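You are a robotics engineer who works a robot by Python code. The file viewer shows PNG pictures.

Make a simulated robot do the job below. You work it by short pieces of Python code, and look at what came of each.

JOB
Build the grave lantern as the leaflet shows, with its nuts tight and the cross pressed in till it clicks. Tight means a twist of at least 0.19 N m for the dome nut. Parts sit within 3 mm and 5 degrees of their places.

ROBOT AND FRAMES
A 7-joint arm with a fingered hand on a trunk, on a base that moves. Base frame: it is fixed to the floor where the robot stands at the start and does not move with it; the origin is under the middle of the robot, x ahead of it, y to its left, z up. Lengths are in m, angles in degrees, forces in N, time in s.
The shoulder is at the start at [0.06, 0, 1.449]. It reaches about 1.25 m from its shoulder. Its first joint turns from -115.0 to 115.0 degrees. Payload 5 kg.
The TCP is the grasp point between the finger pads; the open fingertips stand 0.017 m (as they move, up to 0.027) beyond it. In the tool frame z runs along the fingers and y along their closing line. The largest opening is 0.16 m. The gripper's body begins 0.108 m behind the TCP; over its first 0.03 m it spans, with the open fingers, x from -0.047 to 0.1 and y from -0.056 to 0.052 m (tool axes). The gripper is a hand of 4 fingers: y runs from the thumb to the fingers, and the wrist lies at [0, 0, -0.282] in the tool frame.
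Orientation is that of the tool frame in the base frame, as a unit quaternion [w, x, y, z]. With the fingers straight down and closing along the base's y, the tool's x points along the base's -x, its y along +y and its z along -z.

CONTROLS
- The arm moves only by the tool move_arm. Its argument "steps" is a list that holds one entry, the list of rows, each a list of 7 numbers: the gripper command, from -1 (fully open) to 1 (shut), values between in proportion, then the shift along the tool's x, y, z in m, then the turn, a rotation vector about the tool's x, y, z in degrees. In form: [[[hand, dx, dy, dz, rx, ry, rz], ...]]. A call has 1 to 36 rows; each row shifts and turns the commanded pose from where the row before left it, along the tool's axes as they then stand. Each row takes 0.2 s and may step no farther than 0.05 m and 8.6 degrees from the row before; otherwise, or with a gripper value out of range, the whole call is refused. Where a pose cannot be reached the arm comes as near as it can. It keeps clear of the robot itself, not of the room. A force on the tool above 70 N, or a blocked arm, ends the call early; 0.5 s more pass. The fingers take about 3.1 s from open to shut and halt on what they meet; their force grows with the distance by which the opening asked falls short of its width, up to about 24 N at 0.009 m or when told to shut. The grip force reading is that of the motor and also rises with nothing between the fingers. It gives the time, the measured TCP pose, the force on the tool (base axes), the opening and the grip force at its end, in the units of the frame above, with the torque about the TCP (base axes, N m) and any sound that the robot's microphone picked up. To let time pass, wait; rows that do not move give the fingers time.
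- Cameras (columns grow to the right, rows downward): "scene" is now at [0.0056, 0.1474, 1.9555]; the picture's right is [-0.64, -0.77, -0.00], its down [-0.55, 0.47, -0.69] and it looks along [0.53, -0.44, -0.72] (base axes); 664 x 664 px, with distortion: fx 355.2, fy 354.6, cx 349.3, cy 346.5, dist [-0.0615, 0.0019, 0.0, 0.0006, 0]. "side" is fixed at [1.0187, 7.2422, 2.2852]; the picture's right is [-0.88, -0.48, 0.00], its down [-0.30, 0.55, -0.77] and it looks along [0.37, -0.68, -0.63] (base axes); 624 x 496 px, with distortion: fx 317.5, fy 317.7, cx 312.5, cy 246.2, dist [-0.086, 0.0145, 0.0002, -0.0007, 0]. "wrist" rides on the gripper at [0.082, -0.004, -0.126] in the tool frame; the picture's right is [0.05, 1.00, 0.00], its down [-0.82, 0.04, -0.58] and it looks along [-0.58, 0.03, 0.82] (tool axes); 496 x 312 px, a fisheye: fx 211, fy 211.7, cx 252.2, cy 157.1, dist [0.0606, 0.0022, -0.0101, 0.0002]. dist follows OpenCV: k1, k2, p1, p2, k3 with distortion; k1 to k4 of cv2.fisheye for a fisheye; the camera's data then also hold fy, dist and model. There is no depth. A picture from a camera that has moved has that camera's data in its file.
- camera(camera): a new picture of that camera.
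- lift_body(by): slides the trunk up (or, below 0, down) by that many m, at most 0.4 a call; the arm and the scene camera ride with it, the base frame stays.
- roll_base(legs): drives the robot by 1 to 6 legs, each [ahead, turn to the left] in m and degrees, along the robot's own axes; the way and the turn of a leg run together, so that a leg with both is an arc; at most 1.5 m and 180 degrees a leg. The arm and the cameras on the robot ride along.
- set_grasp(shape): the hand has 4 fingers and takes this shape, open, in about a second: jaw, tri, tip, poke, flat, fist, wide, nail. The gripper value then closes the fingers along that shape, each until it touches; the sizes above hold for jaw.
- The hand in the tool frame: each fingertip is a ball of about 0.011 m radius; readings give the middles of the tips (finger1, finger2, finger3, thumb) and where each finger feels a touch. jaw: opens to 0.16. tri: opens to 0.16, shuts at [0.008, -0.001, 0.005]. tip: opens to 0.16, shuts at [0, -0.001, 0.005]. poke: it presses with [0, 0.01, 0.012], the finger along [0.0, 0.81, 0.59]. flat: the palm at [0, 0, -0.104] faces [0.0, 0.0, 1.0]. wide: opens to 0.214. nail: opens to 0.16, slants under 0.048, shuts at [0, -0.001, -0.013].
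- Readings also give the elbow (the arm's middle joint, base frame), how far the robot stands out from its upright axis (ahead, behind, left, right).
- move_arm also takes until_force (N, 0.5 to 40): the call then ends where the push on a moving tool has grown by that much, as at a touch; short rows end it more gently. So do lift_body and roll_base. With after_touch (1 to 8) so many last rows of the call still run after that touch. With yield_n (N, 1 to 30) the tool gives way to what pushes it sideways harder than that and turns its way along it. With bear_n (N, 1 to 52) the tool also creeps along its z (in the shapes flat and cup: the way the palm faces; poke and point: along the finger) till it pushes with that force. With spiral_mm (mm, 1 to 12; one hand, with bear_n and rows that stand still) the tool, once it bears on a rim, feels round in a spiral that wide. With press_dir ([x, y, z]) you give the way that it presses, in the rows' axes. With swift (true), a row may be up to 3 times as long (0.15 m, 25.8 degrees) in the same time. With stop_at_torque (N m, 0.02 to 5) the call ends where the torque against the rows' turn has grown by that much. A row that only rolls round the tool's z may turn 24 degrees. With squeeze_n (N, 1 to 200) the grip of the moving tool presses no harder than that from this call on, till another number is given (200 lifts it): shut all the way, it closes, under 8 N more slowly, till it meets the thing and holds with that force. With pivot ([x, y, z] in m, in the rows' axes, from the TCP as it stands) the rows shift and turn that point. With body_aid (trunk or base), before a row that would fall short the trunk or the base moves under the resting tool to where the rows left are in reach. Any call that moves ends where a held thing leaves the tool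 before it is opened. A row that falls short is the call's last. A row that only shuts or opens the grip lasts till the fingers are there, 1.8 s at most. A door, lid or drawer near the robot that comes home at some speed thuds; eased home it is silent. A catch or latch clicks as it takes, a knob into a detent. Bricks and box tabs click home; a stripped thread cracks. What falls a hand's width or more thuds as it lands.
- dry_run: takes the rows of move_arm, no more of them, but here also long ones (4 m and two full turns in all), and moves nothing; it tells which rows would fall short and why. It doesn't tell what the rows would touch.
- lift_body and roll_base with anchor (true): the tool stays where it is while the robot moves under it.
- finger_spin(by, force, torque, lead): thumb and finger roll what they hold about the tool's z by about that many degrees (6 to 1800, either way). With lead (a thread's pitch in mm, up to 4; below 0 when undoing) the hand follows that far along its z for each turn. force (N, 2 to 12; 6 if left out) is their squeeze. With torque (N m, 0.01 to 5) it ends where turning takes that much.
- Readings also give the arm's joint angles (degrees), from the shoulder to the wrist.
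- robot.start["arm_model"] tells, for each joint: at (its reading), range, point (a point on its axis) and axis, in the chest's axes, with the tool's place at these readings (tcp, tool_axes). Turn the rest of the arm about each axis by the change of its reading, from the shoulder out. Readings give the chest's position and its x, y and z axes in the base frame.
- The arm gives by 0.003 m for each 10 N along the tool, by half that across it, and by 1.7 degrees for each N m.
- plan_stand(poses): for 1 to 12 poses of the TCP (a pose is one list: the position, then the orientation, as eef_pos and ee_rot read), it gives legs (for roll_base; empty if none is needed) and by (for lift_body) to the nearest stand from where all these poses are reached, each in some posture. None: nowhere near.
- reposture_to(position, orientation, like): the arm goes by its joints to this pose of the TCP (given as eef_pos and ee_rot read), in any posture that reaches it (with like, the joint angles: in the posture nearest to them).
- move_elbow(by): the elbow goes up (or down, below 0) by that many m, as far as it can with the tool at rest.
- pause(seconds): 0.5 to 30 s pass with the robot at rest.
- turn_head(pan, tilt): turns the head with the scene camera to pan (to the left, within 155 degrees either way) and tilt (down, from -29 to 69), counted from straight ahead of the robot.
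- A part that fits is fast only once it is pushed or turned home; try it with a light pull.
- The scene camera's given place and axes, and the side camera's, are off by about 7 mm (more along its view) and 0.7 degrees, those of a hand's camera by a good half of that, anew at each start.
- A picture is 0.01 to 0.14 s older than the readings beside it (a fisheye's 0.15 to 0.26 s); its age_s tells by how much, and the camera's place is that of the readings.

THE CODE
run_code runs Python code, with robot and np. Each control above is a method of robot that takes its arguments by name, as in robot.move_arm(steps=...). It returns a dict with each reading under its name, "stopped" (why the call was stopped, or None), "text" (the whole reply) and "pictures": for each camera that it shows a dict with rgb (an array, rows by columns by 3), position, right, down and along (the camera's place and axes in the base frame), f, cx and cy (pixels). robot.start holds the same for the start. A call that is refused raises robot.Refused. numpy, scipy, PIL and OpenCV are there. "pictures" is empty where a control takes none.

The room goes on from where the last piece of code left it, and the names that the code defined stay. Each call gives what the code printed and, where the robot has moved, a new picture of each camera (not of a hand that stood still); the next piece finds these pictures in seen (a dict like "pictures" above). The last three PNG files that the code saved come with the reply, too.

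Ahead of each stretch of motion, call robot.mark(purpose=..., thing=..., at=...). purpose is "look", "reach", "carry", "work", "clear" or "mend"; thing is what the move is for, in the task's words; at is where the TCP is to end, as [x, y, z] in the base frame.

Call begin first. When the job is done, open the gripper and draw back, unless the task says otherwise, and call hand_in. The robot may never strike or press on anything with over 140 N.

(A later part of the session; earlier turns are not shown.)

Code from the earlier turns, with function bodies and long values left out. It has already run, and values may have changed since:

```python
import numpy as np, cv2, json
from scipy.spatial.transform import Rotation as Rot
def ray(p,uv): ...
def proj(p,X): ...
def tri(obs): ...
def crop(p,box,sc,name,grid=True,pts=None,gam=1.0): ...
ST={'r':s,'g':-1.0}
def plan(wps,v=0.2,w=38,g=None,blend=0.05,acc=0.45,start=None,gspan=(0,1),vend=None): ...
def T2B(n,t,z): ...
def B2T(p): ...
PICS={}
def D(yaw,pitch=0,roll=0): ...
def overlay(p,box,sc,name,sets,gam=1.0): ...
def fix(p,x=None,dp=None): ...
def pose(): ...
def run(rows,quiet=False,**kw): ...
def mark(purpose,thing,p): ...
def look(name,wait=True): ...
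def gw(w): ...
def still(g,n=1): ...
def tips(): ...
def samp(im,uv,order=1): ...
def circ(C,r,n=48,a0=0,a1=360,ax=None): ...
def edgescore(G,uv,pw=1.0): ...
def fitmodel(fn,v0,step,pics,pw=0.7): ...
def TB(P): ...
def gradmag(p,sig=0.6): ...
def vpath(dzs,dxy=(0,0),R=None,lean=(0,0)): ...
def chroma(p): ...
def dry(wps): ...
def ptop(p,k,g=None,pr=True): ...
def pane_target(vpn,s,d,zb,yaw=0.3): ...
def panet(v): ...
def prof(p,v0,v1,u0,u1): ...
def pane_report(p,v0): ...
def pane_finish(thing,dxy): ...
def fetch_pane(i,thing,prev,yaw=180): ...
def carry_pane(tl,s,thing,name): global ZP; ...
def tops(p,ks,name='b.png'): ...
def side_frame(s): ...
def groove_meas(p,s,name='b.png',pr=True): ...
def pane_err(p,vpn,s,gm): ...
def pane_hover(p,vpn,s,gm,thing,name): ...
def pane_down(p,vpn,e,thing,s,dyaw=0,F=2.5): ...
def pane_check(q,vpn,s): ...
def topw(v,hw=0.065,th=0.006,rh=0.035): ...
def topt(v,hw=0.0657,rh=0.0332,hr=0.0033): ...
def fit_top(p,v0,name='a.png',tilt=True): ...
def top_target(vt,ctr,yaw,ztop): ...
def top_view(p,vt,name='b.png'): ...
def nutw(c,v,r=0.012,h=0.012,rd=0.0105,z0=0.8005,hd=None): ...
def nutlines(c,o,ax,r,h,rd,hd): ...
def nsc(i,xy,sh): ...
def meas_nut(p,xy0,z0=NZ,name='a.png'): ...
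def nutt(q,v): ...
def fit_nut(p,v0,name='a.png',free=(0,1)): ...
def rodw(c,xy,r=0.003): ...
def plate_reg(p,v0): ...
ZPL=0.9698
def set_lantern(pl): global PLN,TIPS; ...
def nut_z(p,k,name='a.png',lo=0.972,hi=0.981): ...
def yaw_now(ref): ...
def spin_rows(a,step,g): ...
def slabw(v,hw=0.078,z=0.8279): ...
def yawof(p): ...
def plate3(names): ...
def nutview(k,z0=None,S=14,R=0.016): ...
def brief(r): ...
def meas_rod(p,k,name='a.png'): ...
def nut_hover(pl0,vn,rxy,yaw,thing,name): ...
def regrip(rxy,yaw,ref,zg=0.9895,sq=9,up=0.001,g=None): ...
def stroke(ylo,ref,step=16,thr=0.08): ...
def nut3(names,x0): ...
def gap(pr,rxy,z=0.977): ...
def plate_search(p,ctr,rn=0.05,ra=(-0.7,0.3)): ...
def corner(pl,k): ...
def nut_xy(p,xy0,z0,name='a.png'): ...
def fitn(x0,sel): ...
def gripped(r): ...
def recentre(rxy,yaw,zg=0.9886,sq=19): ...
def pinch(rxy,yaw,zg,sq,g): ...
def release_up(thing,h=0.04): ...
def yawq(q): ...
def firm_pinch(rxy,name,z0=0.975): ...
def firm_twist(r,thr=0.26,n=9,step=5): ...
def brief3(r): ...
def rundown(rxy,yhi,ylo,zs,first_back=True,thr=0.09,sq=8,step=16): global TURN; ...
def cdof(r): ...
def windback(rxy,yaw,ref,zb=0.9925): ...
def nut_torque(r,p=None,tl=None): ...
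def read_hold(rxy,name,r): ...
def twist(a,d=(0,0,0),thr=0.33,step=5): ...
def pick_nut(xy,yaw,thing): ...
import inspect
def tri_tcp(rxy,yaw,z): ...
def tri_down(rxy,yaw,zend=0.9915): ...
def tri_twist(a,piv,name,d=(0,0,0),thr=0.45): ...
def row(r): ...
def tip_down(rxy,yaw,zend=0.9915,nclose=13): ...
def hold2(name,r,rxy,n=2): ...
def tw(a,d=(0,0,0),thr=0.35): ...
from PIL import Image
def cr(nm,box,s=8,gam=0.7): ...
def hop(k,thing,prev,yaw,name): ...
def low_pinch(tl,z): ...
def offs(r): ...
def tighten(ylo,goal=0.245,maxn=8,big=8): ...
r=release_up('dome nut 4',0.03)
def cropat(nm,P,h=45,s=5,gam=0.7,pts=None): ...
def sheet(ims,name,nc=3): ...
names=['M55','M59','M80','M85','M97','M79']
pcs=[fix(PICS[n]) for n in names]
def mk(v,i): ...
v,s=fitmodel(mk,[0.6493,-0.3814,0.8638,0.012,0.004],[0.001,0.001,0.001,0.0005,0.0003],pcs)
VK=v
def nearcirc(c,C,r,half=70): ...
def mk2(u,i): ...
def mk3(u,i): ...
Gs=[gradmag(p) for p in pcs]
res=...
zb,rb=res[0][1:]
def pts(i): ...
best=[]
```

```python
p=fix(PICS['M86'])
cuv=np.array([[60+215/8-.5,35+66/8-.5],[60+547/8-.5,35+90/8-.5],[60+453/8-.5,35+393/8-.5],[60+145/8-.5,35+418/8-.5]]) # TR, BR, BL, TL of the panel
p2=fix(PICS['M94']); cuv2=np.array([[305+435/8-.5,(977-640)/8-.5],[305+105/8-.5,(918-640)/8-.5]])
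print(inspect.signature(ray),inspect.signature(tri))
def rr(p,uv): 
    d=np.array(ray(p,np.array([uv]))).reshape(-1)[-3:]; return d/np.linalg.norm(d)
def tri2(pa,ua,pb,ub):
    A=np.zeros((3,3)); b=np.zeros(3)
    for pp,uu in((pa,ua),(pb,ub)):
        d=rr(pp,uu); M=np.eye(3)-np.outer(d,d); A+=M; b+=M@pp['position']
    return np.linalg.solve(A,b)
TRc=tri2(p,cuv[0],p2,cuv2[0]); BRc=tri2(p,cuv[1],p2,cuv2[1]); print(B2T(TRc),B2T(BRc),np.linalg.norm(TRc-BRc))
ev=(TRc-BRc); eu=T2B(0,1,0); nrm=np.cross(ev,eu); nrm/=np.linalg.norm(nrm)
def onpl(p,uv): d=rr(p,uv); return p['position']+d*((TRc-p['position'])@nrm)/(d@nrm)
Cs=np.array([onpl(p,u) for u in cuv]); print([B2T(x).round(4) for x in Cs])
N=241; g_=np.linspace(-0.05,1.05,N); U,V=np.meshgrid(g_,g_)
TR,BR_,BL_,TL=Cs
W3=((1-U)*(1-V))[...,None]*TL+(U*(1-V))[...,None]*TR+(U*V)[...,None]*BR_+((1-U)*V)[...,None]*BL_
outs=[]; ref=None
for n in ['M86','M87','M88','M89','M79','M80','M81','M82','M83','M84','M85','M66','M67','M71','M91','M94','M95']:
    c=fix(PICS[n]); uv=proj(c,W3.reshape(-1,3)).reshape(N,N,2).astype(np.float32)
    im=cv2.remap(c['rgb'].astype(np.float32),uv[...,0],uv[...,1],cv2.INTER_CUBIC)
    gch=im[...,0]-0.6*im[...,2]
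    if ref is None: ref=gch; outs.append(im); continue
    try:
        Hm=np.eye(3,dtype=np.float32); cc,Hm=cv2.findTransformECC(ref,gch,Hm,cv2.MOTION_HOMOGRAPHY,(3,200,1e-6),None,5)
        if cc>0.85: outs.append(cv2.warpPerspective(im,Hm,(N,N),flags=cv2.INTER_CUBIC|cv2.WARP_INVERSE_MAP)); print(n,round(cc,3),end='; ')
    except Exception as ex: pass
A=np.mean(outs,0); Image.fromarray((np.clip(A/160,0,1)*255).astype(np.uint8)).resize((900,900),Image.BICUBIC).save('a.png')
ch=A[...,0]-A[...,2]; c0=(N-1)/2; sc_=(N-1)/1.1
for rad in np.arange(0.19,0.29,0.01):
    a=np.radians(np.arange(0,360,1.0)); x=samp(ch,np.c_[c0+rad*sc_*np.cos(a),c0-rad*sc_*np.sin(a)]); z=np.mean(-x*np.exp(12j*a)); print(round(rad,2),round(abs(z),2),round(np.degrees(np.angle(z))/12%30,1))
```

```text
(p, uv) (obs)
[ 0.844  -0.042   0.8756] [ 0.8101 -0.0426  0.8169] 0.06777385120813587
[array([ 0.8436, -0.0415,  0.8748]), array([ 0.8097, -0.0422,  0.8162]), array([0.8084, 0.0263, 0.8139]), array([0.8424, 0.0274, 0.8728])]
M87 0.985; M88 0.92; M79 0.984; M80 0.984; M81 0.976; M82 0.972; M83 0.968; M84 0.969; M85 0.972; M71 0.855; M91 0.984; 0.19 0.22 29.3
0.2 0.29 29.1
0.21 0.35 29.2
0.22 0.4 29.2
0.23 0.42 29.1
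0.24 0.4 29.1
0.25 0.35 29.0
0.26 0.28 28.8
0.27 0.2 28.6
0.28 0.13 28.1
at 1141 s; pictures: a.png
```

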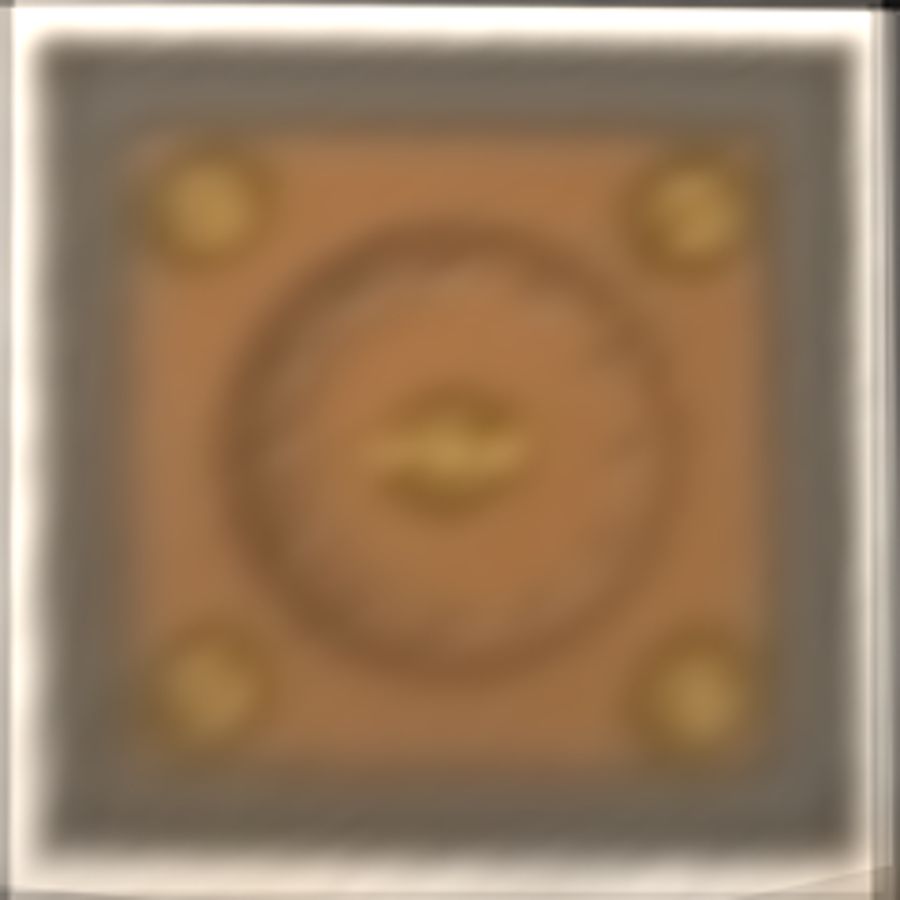

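```python
p0,R0=pose(); b0=B2T(p0); YD=240
mark('reach','dome',T2B(VK[0],VK[1],0.862))
wps=[(T2B(b0[0],b0[1],1.03),R0),(T2B(0.632,-0.335,1.02),D(228)),(T2B(VK[0],VK[1],0.95),D(YD)),(T2B(VK[0],VK[1],0.876),D(YD))]
print(dry(wps)['text'][:200])
r=run(plan(wps,v=0.2,w=38,acc=0.35,blend=[0.015,0.04,0.035],g=gw(0.040)),quiet=True); brief(r)
q=look('D1'); c=fix(q)
def knobfit(c,v0,name='a.png',free_z=False):
    def mk(u,i):
        C=T2B(u[0],u[1],u[2] if free_z else v0[2]); return [circ(C,VK[3],40),circ(C,VK[4],24)]
    G=gradmag(c); gs=np.arange(-.003,.0031,.00075)
    x0=max((np.array(v0[:3])+[a,b,0] for a in gs for b in gs),key=lambda u:np.mean([edgescore(G,proj(c,L),0.7) for L in mk(u,0)]))
    v,s=fitmodel(mk,x0[:3 if free_z else 2],[0.0004,0.0004,0.001][:3 if free_z else 2],[c]); v=np.r_[v,v0[2]][:3]
    if name:
        u_,v_=proj(c,T2B(*v))[0].round().astype(int); overlay(c,(u_-60,max(v_-65,0),u_+60,v_+35),8,name,[np.vstack([proj(c,L) for L in mk(v,0)])],gam=0.7)
    return v,s
vk,s=knobfit(c,VK); print(vk,s,(q['tR'].T@(T2B(*vk)-q['tp'])*1e3).round(2))
```

```text
every row is in reach
fingertips at the last pose, as now bent (base frame): [[0.601, -0.623, 0.883], [0.52, -0.578, 0.87], [0.557, -0.663, 0.883], [0.483, -0.537, 0.873]]
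1144.0 [ 0.6479 -0.381   0.876 ] yaw 239.9 Ftool [ 0.  -0.   0.4] Mz 0.01 gf 0.0 cd 63.3 tch None 
[ 0.649  -0.3811  0.8646] 0.2881473505018381 [ 1.07  1.5  10.74]
at 1144 s; pictures: scene, wrist, side, a.png
```

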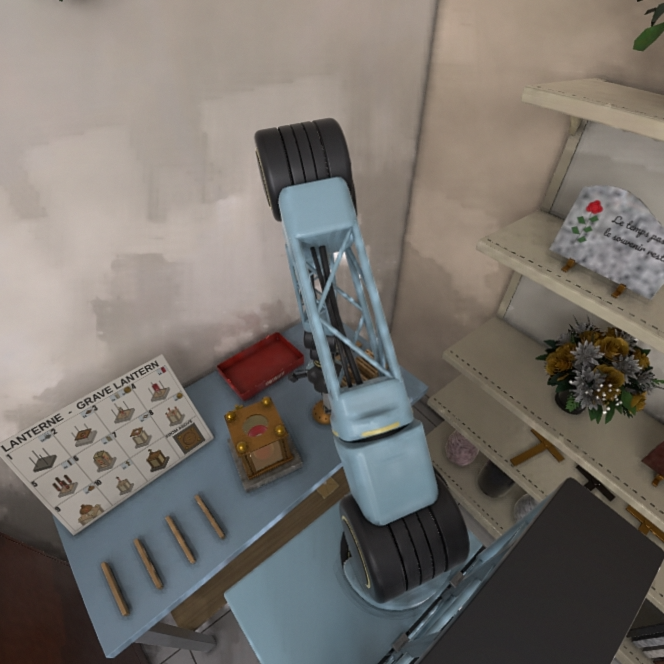

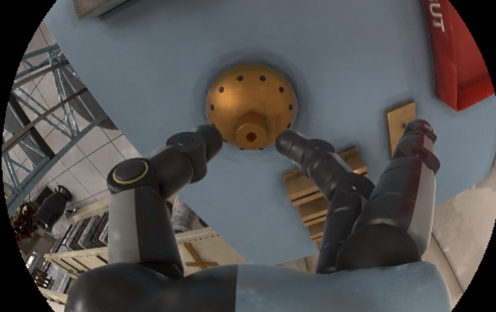

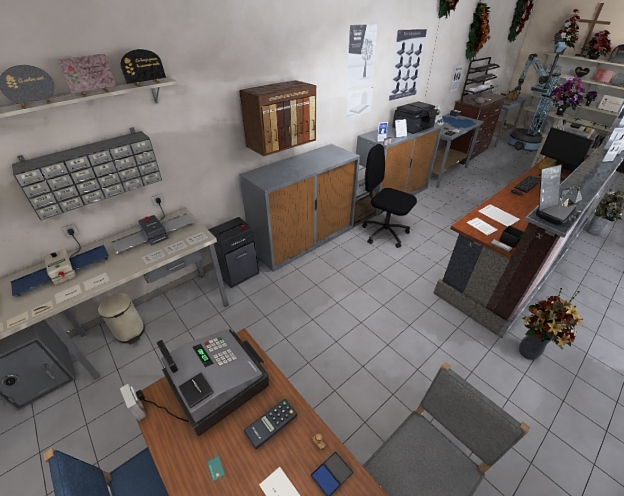

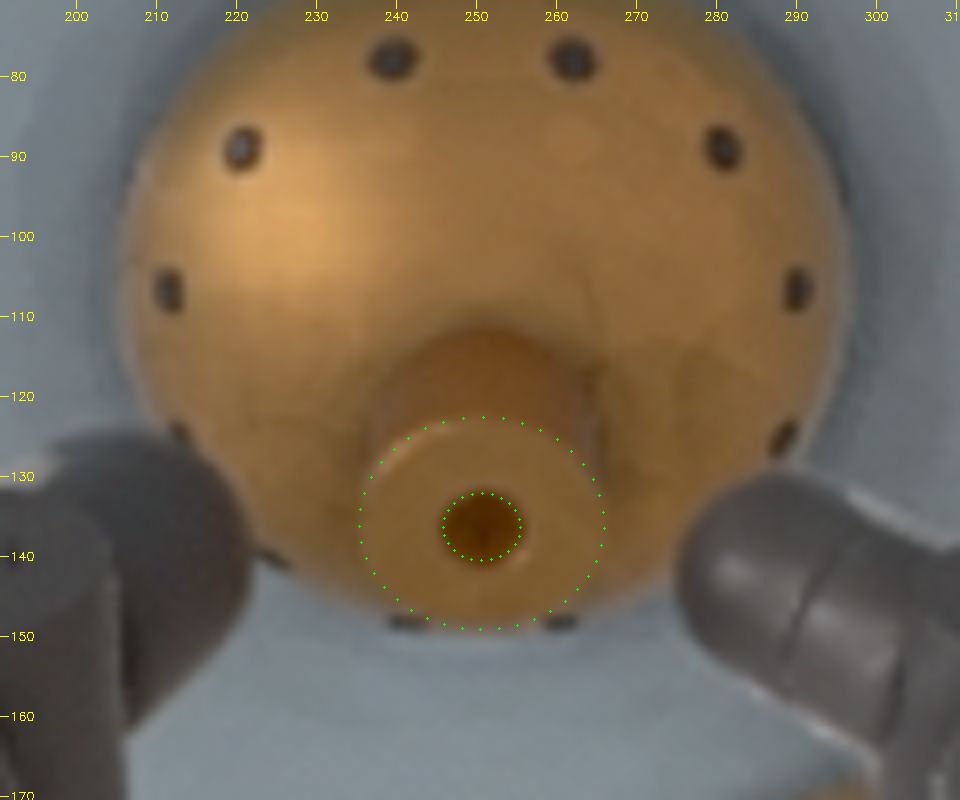

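```python
rows=[[gw(0.038),0.0005,0.0007,0.003,0,0,0],[gw(0.035),0.0005,0.0007,0.005,0,0,0],[gw(0.031),0,0,0.004,0,0,0],[gw(0.028),0,0,0.0014,0,0,0]]
r=run(rows+still(gw(0.006)),squeeze_n=14,quiet=True); brief(r)
q=look('D2'); c=fix(q); brief(ST['r']); print(ST['r']['mean force'])
vk2,s=knobfit(c,vk); print(vk2,s,(q['tR'].T@(T2B(*vk2)-q['tp'])*1e3).round(2))
```

```text
1146.8 [ 0.6489 -0.3812  0.862 ] yaw 239.8 Ftool [ 0.7 -0.2  0.6] Mz -0.01 gf 13.8 cd 38.9 tch ([0.0005, 0.0115, 0.0063], [-0.0011, -0.0129, 0.0038]) 
1147.3 [ 0.649 -0.381  0.862] yaw 239.8 Ftool [-0.  -0.4  0.1] Mz 0.02 gf 14.6 cd 38.9 tch ([-0.0003, 0.0106, 0.0062], [-0.0009, -0.012, 0.0048]) 
[-0.48, -0.06, 0.0]
[ 0.6485 -0.3817  0.8646] 0.3073578678885967 [-0.82 -0.12 -2.55]
at 1147 s; pictures: scene, wrist, side, a.png
```

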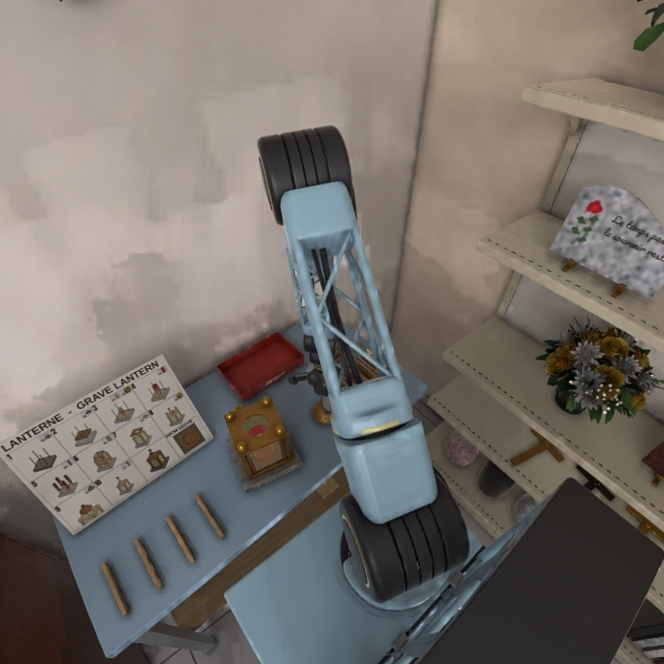

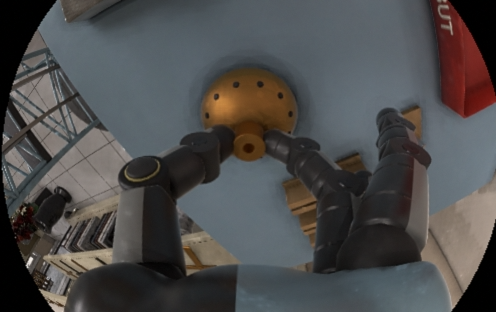

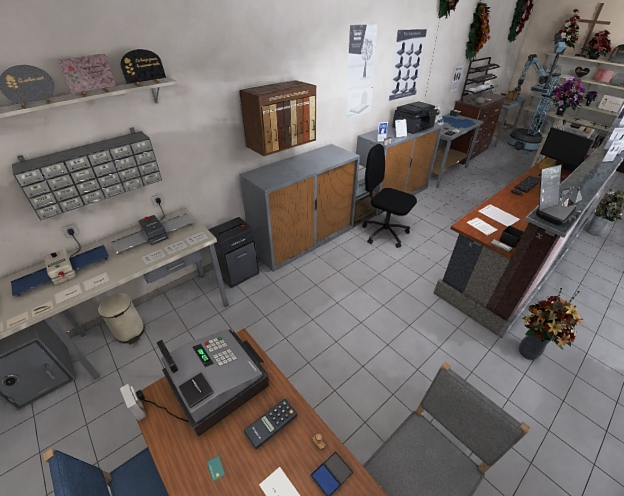

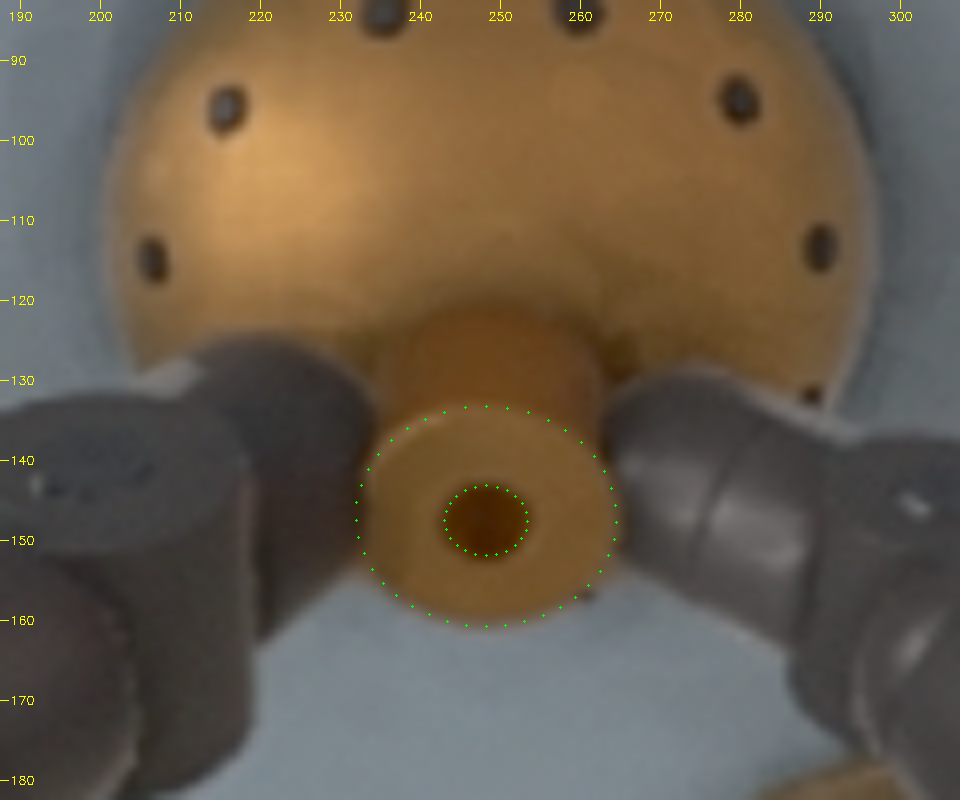

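```python
p0,R0=pose(); b0=B2T(p0); YP=238.5; C=PLN[:2]
mark('carry','dome',T2B(*C,1.024))
wps=[(T2B(b0[0],b0[1],0.98),R0),(T2B(0.652,-0.335,1.09),D(YP)),(T2B(*C,1.092),D(YP)),(T2B(*C,1.043),D(YP))]
r=run(plan(wps,v=0.17,w=38,acc=0.22,blend=[0.04,0.04,0.025]),quiet=True); brief(r)
q=look('D3'); c=fix(q); brief(ST['r']); print(ST['r']['mean force'])
print(plate_reg(q,PLN))
crop(q,(130,0,370,200),5,'a.png',gam=0.7)
```

```text
1151.5 [ 0.6582 -0.1526  1.0433] yaw 238.7 Ftool [-0.2  0.4  2.6] Mz -0.02 gf 13.7 cd 38.9 tch ([-0.0001, 0.0113, 0.0064], [-0.0019, -0.0125, 0.0037]) 
1152.0 [ 0.6576 -0.1527  1.0434] yaw 238.7 Ftool [ 0.5 -0.1  1.7] Mz -0.04 gf 14.1 cd 38.9 tch ([0.0002, 0.011, 0.0059], [-0.0004, -0.0121, 0.0034]) 
[-0.08, -0.17, -2.18]
(array([ 0.6584, -0.1522, -0.253 ]), np.float64(0.40296836337510056))
at 1152 s; pictures: scene, wrist, side, a.png
```

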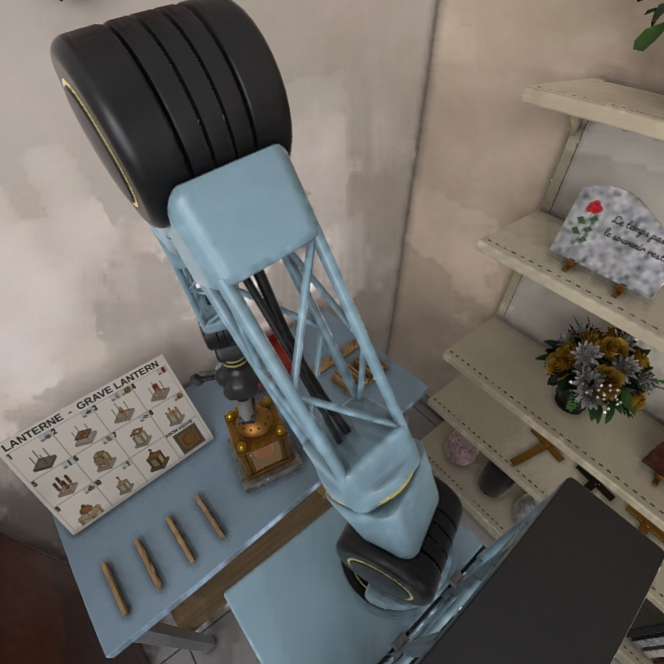

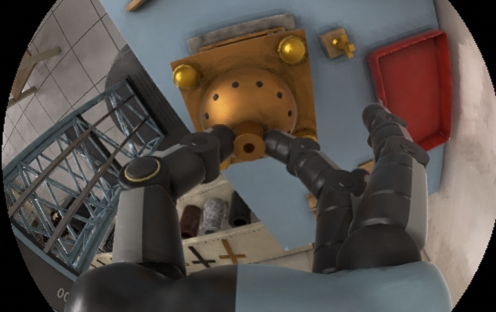

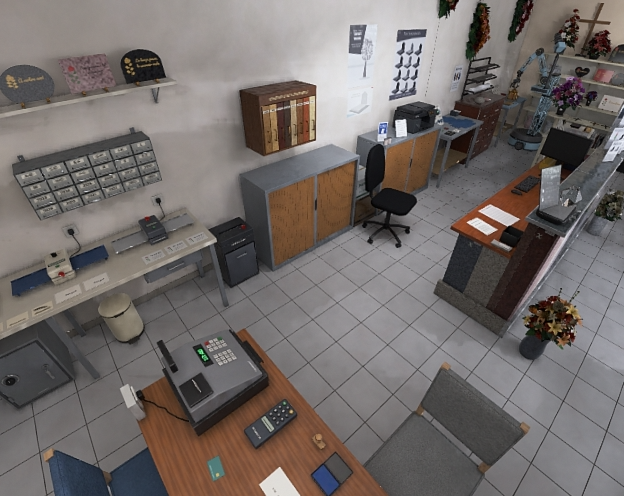

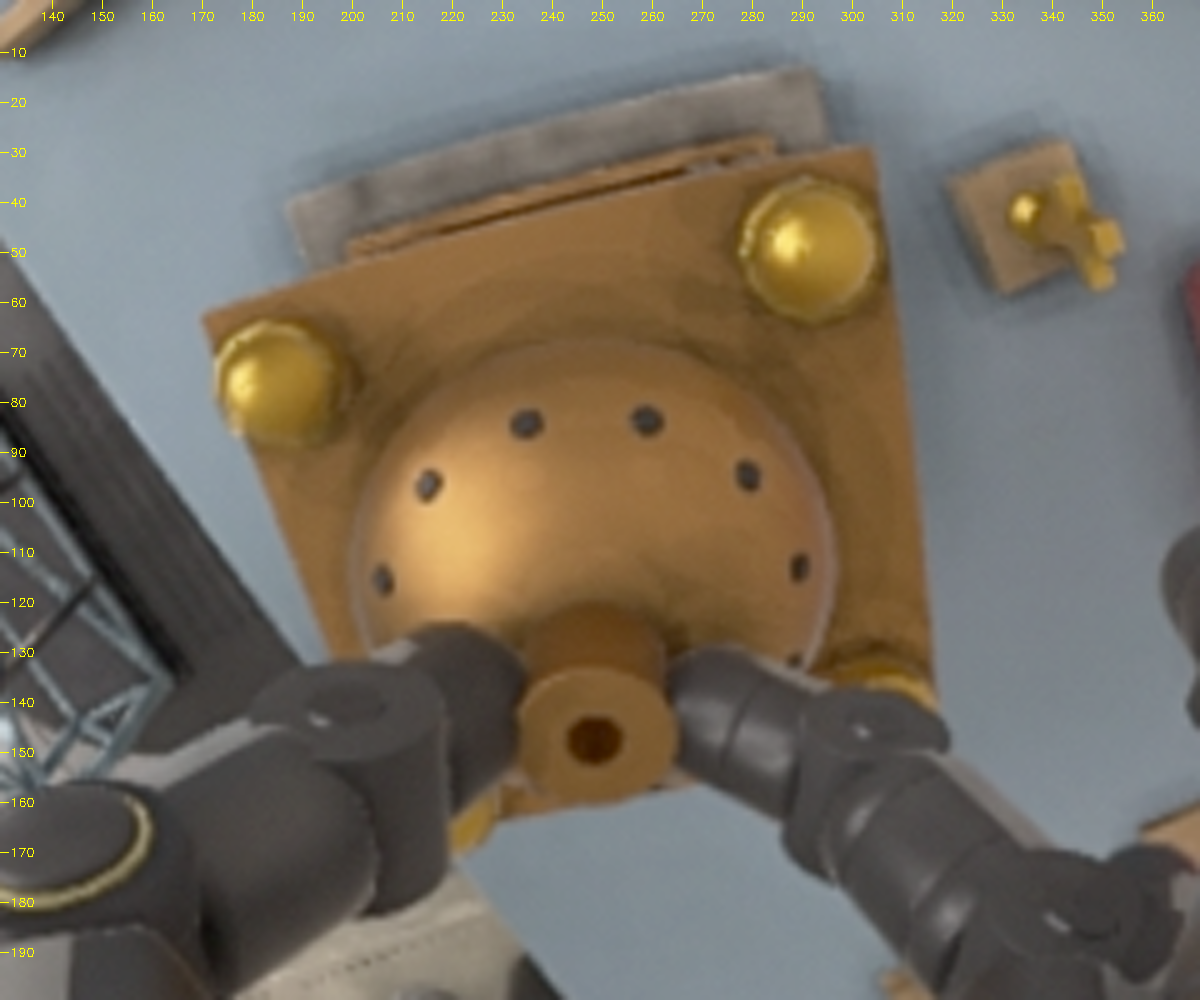

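```python
from scipy.optimize import least_squares
def blob(p,uv,rad,ch=0):
    im=p['rgb'][...,ch].astype(float); u0,v0=uv
    for it in range(4):
        U,V=np.meshgrid(np.arange(int(u0-rad-3),int(u0+rad+4)),np.arange(int(v0-rad-3),int(v0+rad+4))); d=np.hypot(U-u0,V-v0); val=im[V,U]
        ring=(d>rad)&(d<rad+2); A=np.c_[np.ones(ring.sum()),U[ring]-u0,V[ring]-v0]; co=np.linalg.lstsq(A,val[ring],rcond=None)[0]; bg=co[0]+co[1]*(U-u0)+co[2]*(V-v0)
        w=np.clip((bg-val)/bg-0.12,0,0.3)*(d<=rad); u0,v0=(w*U).sum()/w.sum(),(w*V).sum()/w.sum()
    return np.array([u0,v0])
def dome_pts(x,rv,zv):
    # x: knob top n,t,z, tilt a,b, phase
    R=Rot.from_rotvec([x[3],x[4],0]).as_matrix(); a=x[5]+np.radians(30*np.arange(12))
    P=np.c_[rv*np.cos(a),rv*np.sin(a),np.full(12,-zv)]@R.T+x[:3]
    return np.array([TB(v) for v in P]),TB(np.array(x[:3])),R
def dome_obs(p,x0,rv,zv):
    c=fix(p); P,Kt,R=dome_pts(x0,rv,zv); uv=proj(c,P); uk=proj(c,Kt)[0]
    idx=[i for i in range(12) if uv[i,1]<uk[1]-24 and uv[i,1]>8]
    return idx,np.array([blob(p,uv[i],5) for i in idx]),blob(p,uk,7)
x0=np.r_[vk2,0,0,np.radians(17)]
obs={n:dome_obs(PICS[n],np.r_[vk if n=='D1' else vk2,0,0,np.radians(17)],0.037,0.038) for n in ['D1','D2']}
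def res(u):
    out=[]
    for j,n in enumerate(['D1','D2']):
        c=fix(PICS[n]); P,Kt,R=dome_pts(np.r_[u[3+2*j:5+2*j],0.8646,0,0,u[2]],u[0],u[1]); idx,uv,uk=obs[n]
        out+=list((proj(c,P[idx])-uv).ravel())+list(proj(c,Kt)[0]-uk)
    return out
so=least_squares(res,[0.037,0.038,np.radians(17),*vk[:2],*vk2[:2]],x_scale=0.001); print(so.x.round(5),np.degrees(so.x[2]),np.std(so.fun)); RV,ZV=so.x[:2]
def dome_pose(p,x0):
    idx,uv,uk=dome_obs(p,x0,RV,ZV); c=fix(p)
    def res(x):
        P,Kt,R=dome_pts(x,RV,ZV); return list((proj(c,P[idx])-uv).ravel())+list(proj(c,Kt)[0]-uk)+[(x[2]-x0[2])/0.002]
    so=least_squares(res,x0,x_scale=0.001); x=so.x; R=dome_pts(x,RV,ZV)[2]; print('dome knob',x[:3].round(4),'tilt',np.degrees(x[3:5]).round(2),'phase',np.degrees(x[5]).round(1),'rms',np.std(so.fun).round(2),len(idx)); return x,x[:3]+R@[0,0,-0.0646]
q=PICS['D3']; kt=B2T(q['tp']+q['tR']@[-0.0008,-0.0001,-0.00255])
xd,sb=dome_pose(q,np.r_[kt,0,0,so.x[2]-np.radians(1.2)]); print('spigot bottom',sb.round(4))
def plate_edges(p,v0,name=None):
    c=fix(p)
    def fn(v,i):
        L=topw([v[0],v[1],v[2],ZPL],hw=0.0657,rh=0.0332)[:4]; out=[]
        for l in L:
            uv=proj(c,l); ok=(uv[:,1]<126)&(uv[:,1]>2)
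            if ok.sum()>6: out.append(l[ok])
        return out
    L0=fn(v0,0); 
    v,s=fitmodel(fn,v0,[.0005,.0005,.004],[chroma(c)])
    if name: overlay(p,(150,10,340,170),6,name,[np.vstack([proj(c,l) for l in fn(v,0)])],gam=0.7)
    return v,s
pl,s=plate_edges(q,PLN,'a.png'); print(pl,s); print('err',((pl[:2]-sb[:2])*1e3).round(2))
```

```text
[ 0.0373  0.0381  0.3271  0.6492 -0.3813  0.6482 -0.3815] 18.742942177448263 0.19681838196859117
dome knob [ 0.6572 -0.1535  1.0459] tilt [1.19 0.99] phase 18.4 rms 0.06 6
spigot bottom [ 0.6561 -0.1521  0.9814]
[ 0.6583 -0.1522 -0.2531] 0.6292982119003248
err [ 2.21 -0.09]
at 1152 s; pictures: a.png
```

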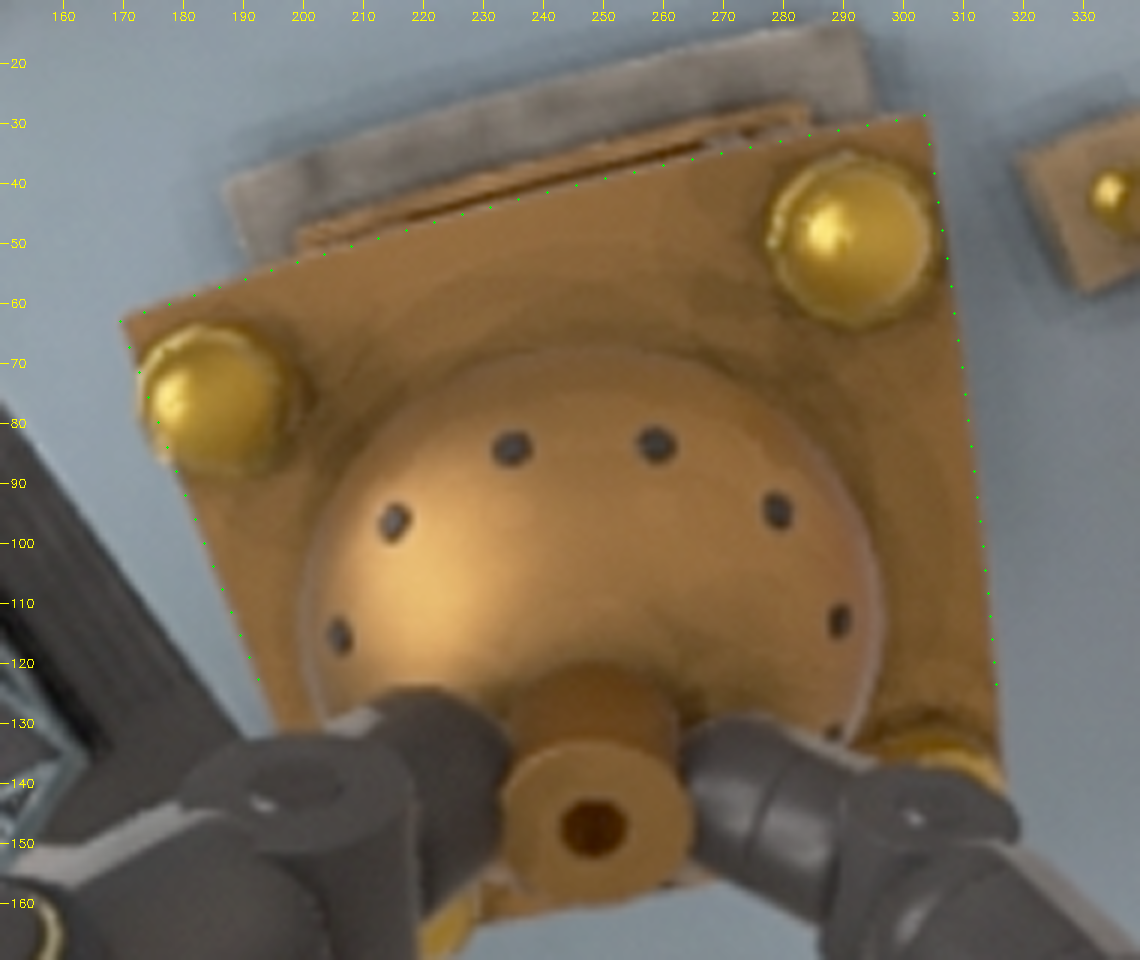

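```python
r=run(vpath([0.002,0.003,0.003,0.002]+[0.0012]*11,dxy=(0.0018,0.0003),R=D(235.8)),until_force=3.5,quiet=True); brief(r); print(r['moment'])
q=look('D4'); brief(ST['r']); print(ST['r']['mean force'],ST['r']['moment'])
kt=B2T(q['tp']+q['tR']@[-0.0008,-0.0001,-0.00255])
xd,sb=dome_pose(q,np.r_[kt,0,0,np.radians(15.5)]); print('spigot bottom',sb.round(4))
pl,s=plate_edges(q,pl,'a.png'); print(pl,s); print('err',((pl[:2]-sb[:2])*1e3).round(2))
```

```text
1155.4 [ 0.66   -0.1515  1.024 ] yaw 235.8 Ftool [-1.1 -0.1  1.1] Mz -0.02 gf 14.1 cd 35.0 tch ([0.0001, 0.0106, 0.0051], [-0.0004, -0.0128, 0.0034]) stopped in row 14: the force on the tool changed by as much as was asked; the commanded pose now lies on the row's line, as far along as the tool got
[-0.02, -0.04, -0.02]
1155.9 [ 0.6595 -0.1513  1.0243] yaw 235.8 Ftool [-0.2  0.2  0.6] Mz 0.01 gf 14.2 cd 35.0 tch ([0.0001, 0.0103, 0.0067], [-0.0008, -0.0124, 0.0023]) 
[-0.5, 0.29, -1.05] [-0.04, -0.04, 0.01]
dome knob [ 0.6586 -0.1518  1.0268] tilt [0.34 0.23] phase 16.5 rms 0.05 6
spigot bottom [ 0.6583 -0.1514  0.9622]
[ 0.6588 -0.1522 -0.2541] 0.6233904846516348
err [ 0.45 -0.78]
at 1156 s; pictures: scene, wrist, side, a.png
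```

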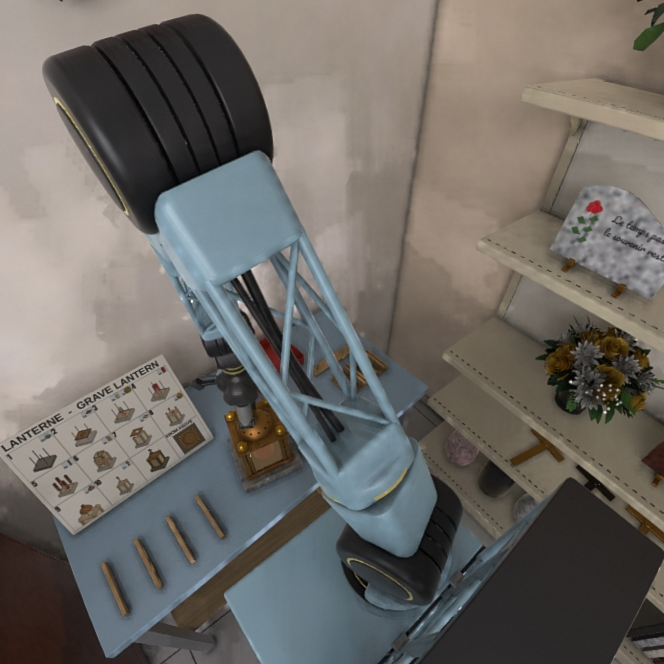

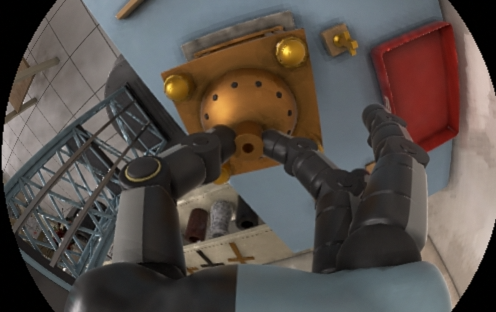

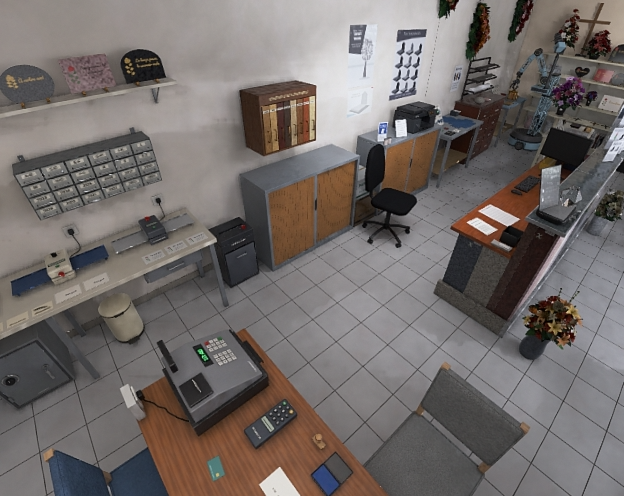

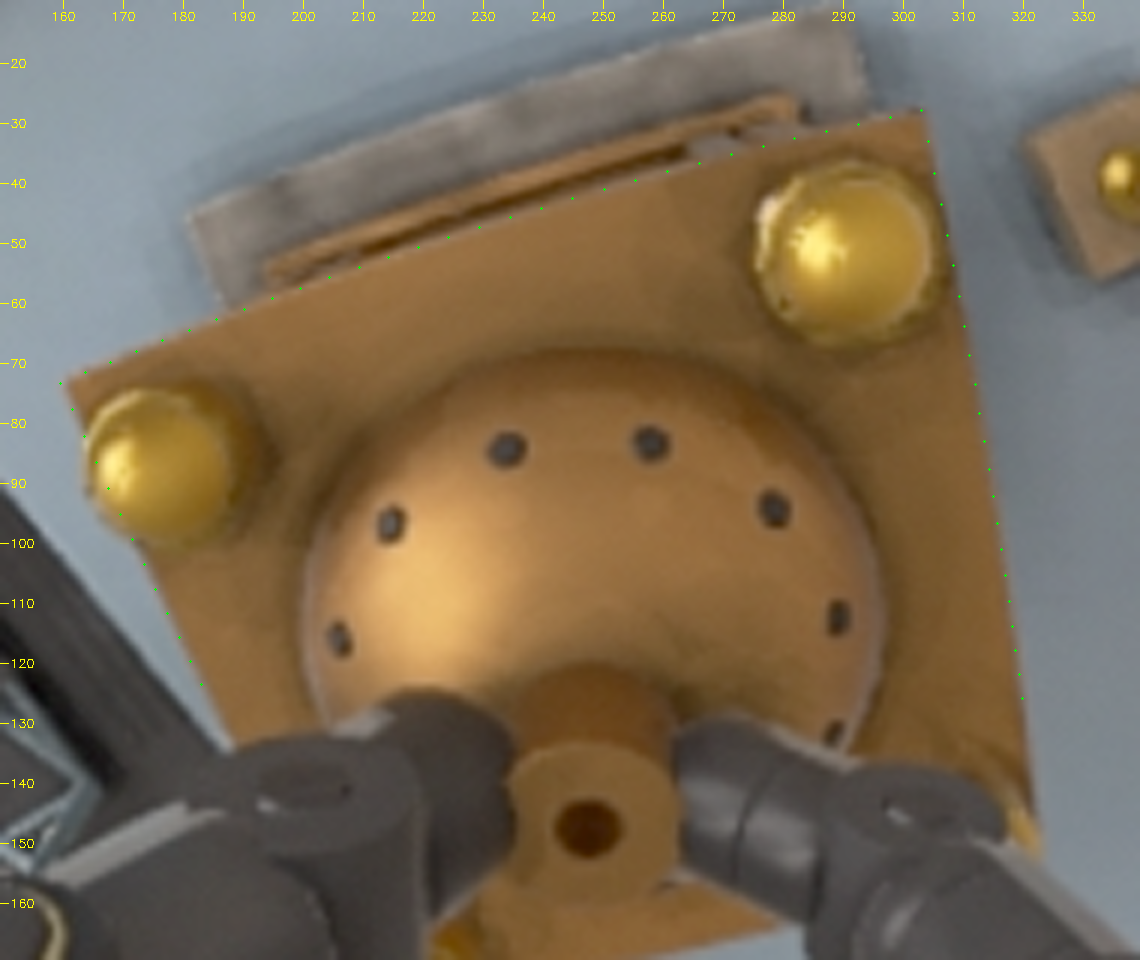

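```python
r=run(vpath([0.0007,0.0007,0.0006])+still(ST['g'],2),quiet=True); brief(r); print(r['mean force'],r['moment'])
q=look('D5'); brief(ST['r'])
kt=B2T(q['tp']+q['tR']@[-0.0008,-0.0001,-0.00255])
xd,sb=dome_pose(q,np.r_[kt,0,0,np.radians(15.5)]); print('spigot bottom',sb.round(4))
pl,s=plate_edges(q,pl); print(pl,s); print('err',((pl[:2]-sb[:2])*1e3).round(2))
```

```text
1156.9 [ 0.6595 -0.1515  1.0228] yaw 235.8 Ftool [ 1.3  0.1 -1.8] Mz -0.01 gf 14.7 cd 35.0 tch ([0.0002, 0.0099, 0.0061], [-0.0007, -0.0117, 0.0026]) 
[0.56, 1.03, 1.67] [-0.03, -0.03, -0.01]
1157.4 [ 0.6589 -0.152   1.0231] yaw 235.8 Ftool [ 0.6 -0.6 -2. ] Mz 0.01 gf 14.3 cd 35.0 tch ([0.0003, 0.0098, 0.0063], [0.0001, -0.0115, 0.0028]) 
dome knob [ 0.6582 -0.1525  1.0256] tilt [ 0.25 -0.05] phase 16.8 rms 0.05 6
spigot bottom [ 0.6582 -0.1522  0.961 ]
[ 0.6588 -0.1525 -0.2542] 0.6555726303480217
err [ 0.53 -0.29]
at 1157 s; pictures: scene, wrist, side
```

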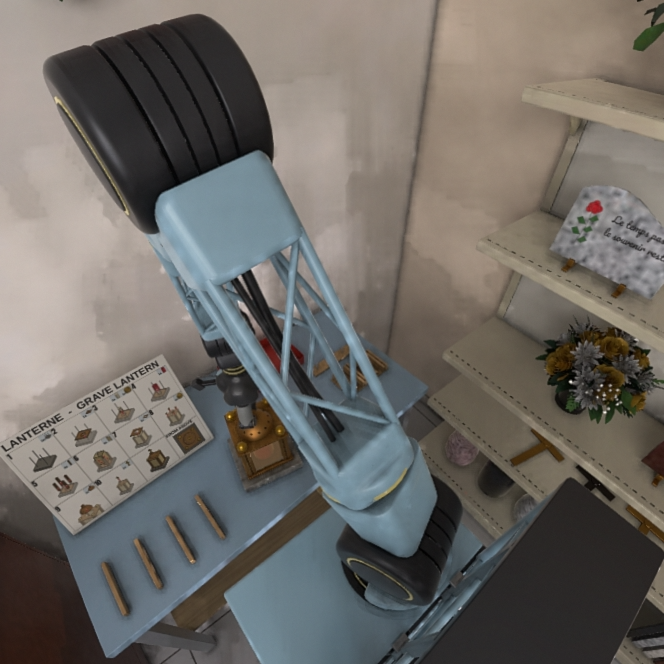

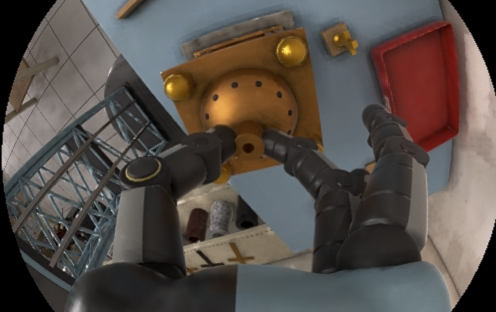

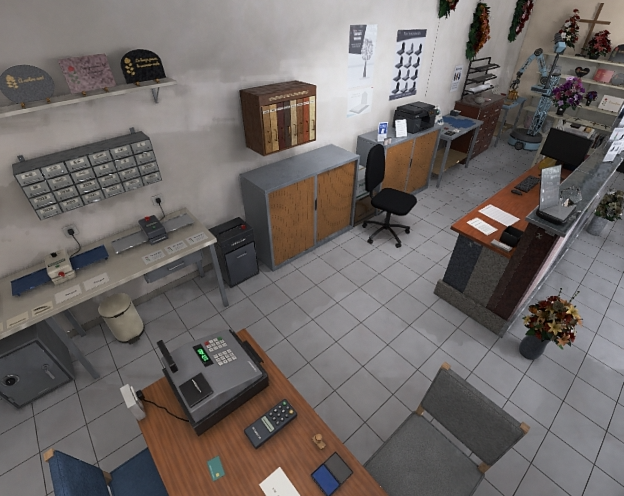

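```python
KN0=np.array([0.6584,-0.1524,1.026])
cands=[]
for n,p in PICS.items():
    if 'tp' not in p: continue
    c=fix(p); P=T2B(0.809,-0.164,0.855); uv=proj(c,P)[0]; d=np.linalg.norm(c['position']-P)
    if 20<uv[0]<476 and 20<uv[1]<250: 
        el=np.degrees(np.arcsin((c['position']-P)[2]/d)); cands.append((round(d,3),n,uv.round().tolist(),round(el)))
cands.sort(); print(cands[:40])
```

```text
[(np.float64(0.226), 'WK', [428.0, 161.0], 34), (np.float64(0.238), 'WU', [425.0, 151.0], 35), (np.float64(0.242), 'WT', [421.0, 148.0], 36), (np.float64(0.244), 'WS', [421.0, 147.0], 36), (np.float64(0.258), 'WW', [362.0, 142.0], 49), (np.float64(0.266), 'Wm', [353.0, 71.0], 62), (np.float64(0.27), 'Wj', [352.0, 68.0], 62), (np.float64(0.271), 'Wk', [352.0, 71.0], 62), (np.float64(0.272), 'Wl', [352.0, 74.0], 62), (np.float64(0.273), 'M53', [312.0, 28.0], 75), (np.float64(0.275), 'Wd', [398.0, 126.0], 44), (np.float64(0.276), 'M54', [310.0, 27.0], 76), (np.float64(0.277), 'R2', [339.0, 104.0], 55), (np.float64(0.282), 'M80', [170.0, 32.0], 69), (np.float64(0.283), 'Wc', [391.0, 122.0], 46), (np.float64(0.286), 'M79', [172.0, 30.0], 70), (np.float64(0.286), 'M81', [164.0, 42.0], 68), (np.float64(0.288), 'M52', [333.0, 65.0], 67), (np.float64(0.289), 'M50', [172.0, 54.0], 68), (np.float64(0.289), 'M82', [163.0, 48.0], 67), (np.float64(0.291), 'M51', [333.0, 63.0], 67), (np.float64(0.291), 'M83', [161.0, 54.0], 66), (np.float64(0.292), 'M48', [167.0, 68.0], 66), (np.float64(0.293), 'M47', [166.0, 67.0], 66), (np.float64(0.293), 'S3', [336.0, 140.0], 52), (np.float64(0.294), 'M84', [159.0, 60.0], 65), (np.float64(0.294), 'N15', [343.0, 68.0], 65), (np.float64(0.295), 'M85', [158.0, 66.0], 64), (np.float64(0.295), 'N10', [343.0, 72.0], 64), (np.float64(0.296), 'N12', [344.0, 71.0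], 64), (np.float64(0.297), 'M96', [324.0, 100.0], 63), (np.float64(0.297), 'N11', [343.0, 71.0], 64), (np.float64(0.297), 'N14', [343.0, 71.0], 64), (np.float64(0.299), 'M39', [333.0, 97.0], 62), (np.float64(0.3), 'N19', [345.0, 83.0], 62), (np.float64(0.3), 'N20', [345.0, 83.0], 62), (np.float64(0.301), 'N21', [343.0, 87.0], 62), (np.float64(0.307), 'M36', [320.0, 119.0], 60), (np.float64(0.307), 'M37', [320.0, 119.0], 60), (np.float64(0.307), 'M38', [321.0, 118.0], 60)]
at 1157 s; pictures: none, as the robot has not moved
```

```python
CN=['WK','WU','WW','Wd','M53','M80','M52','M85','M96']
sheet([cropat(n,T2B(0.809,-0.164,0.848),36,6) for n in CN],'a.png')
```

```text
at 1157 s; pictures: a.png
```

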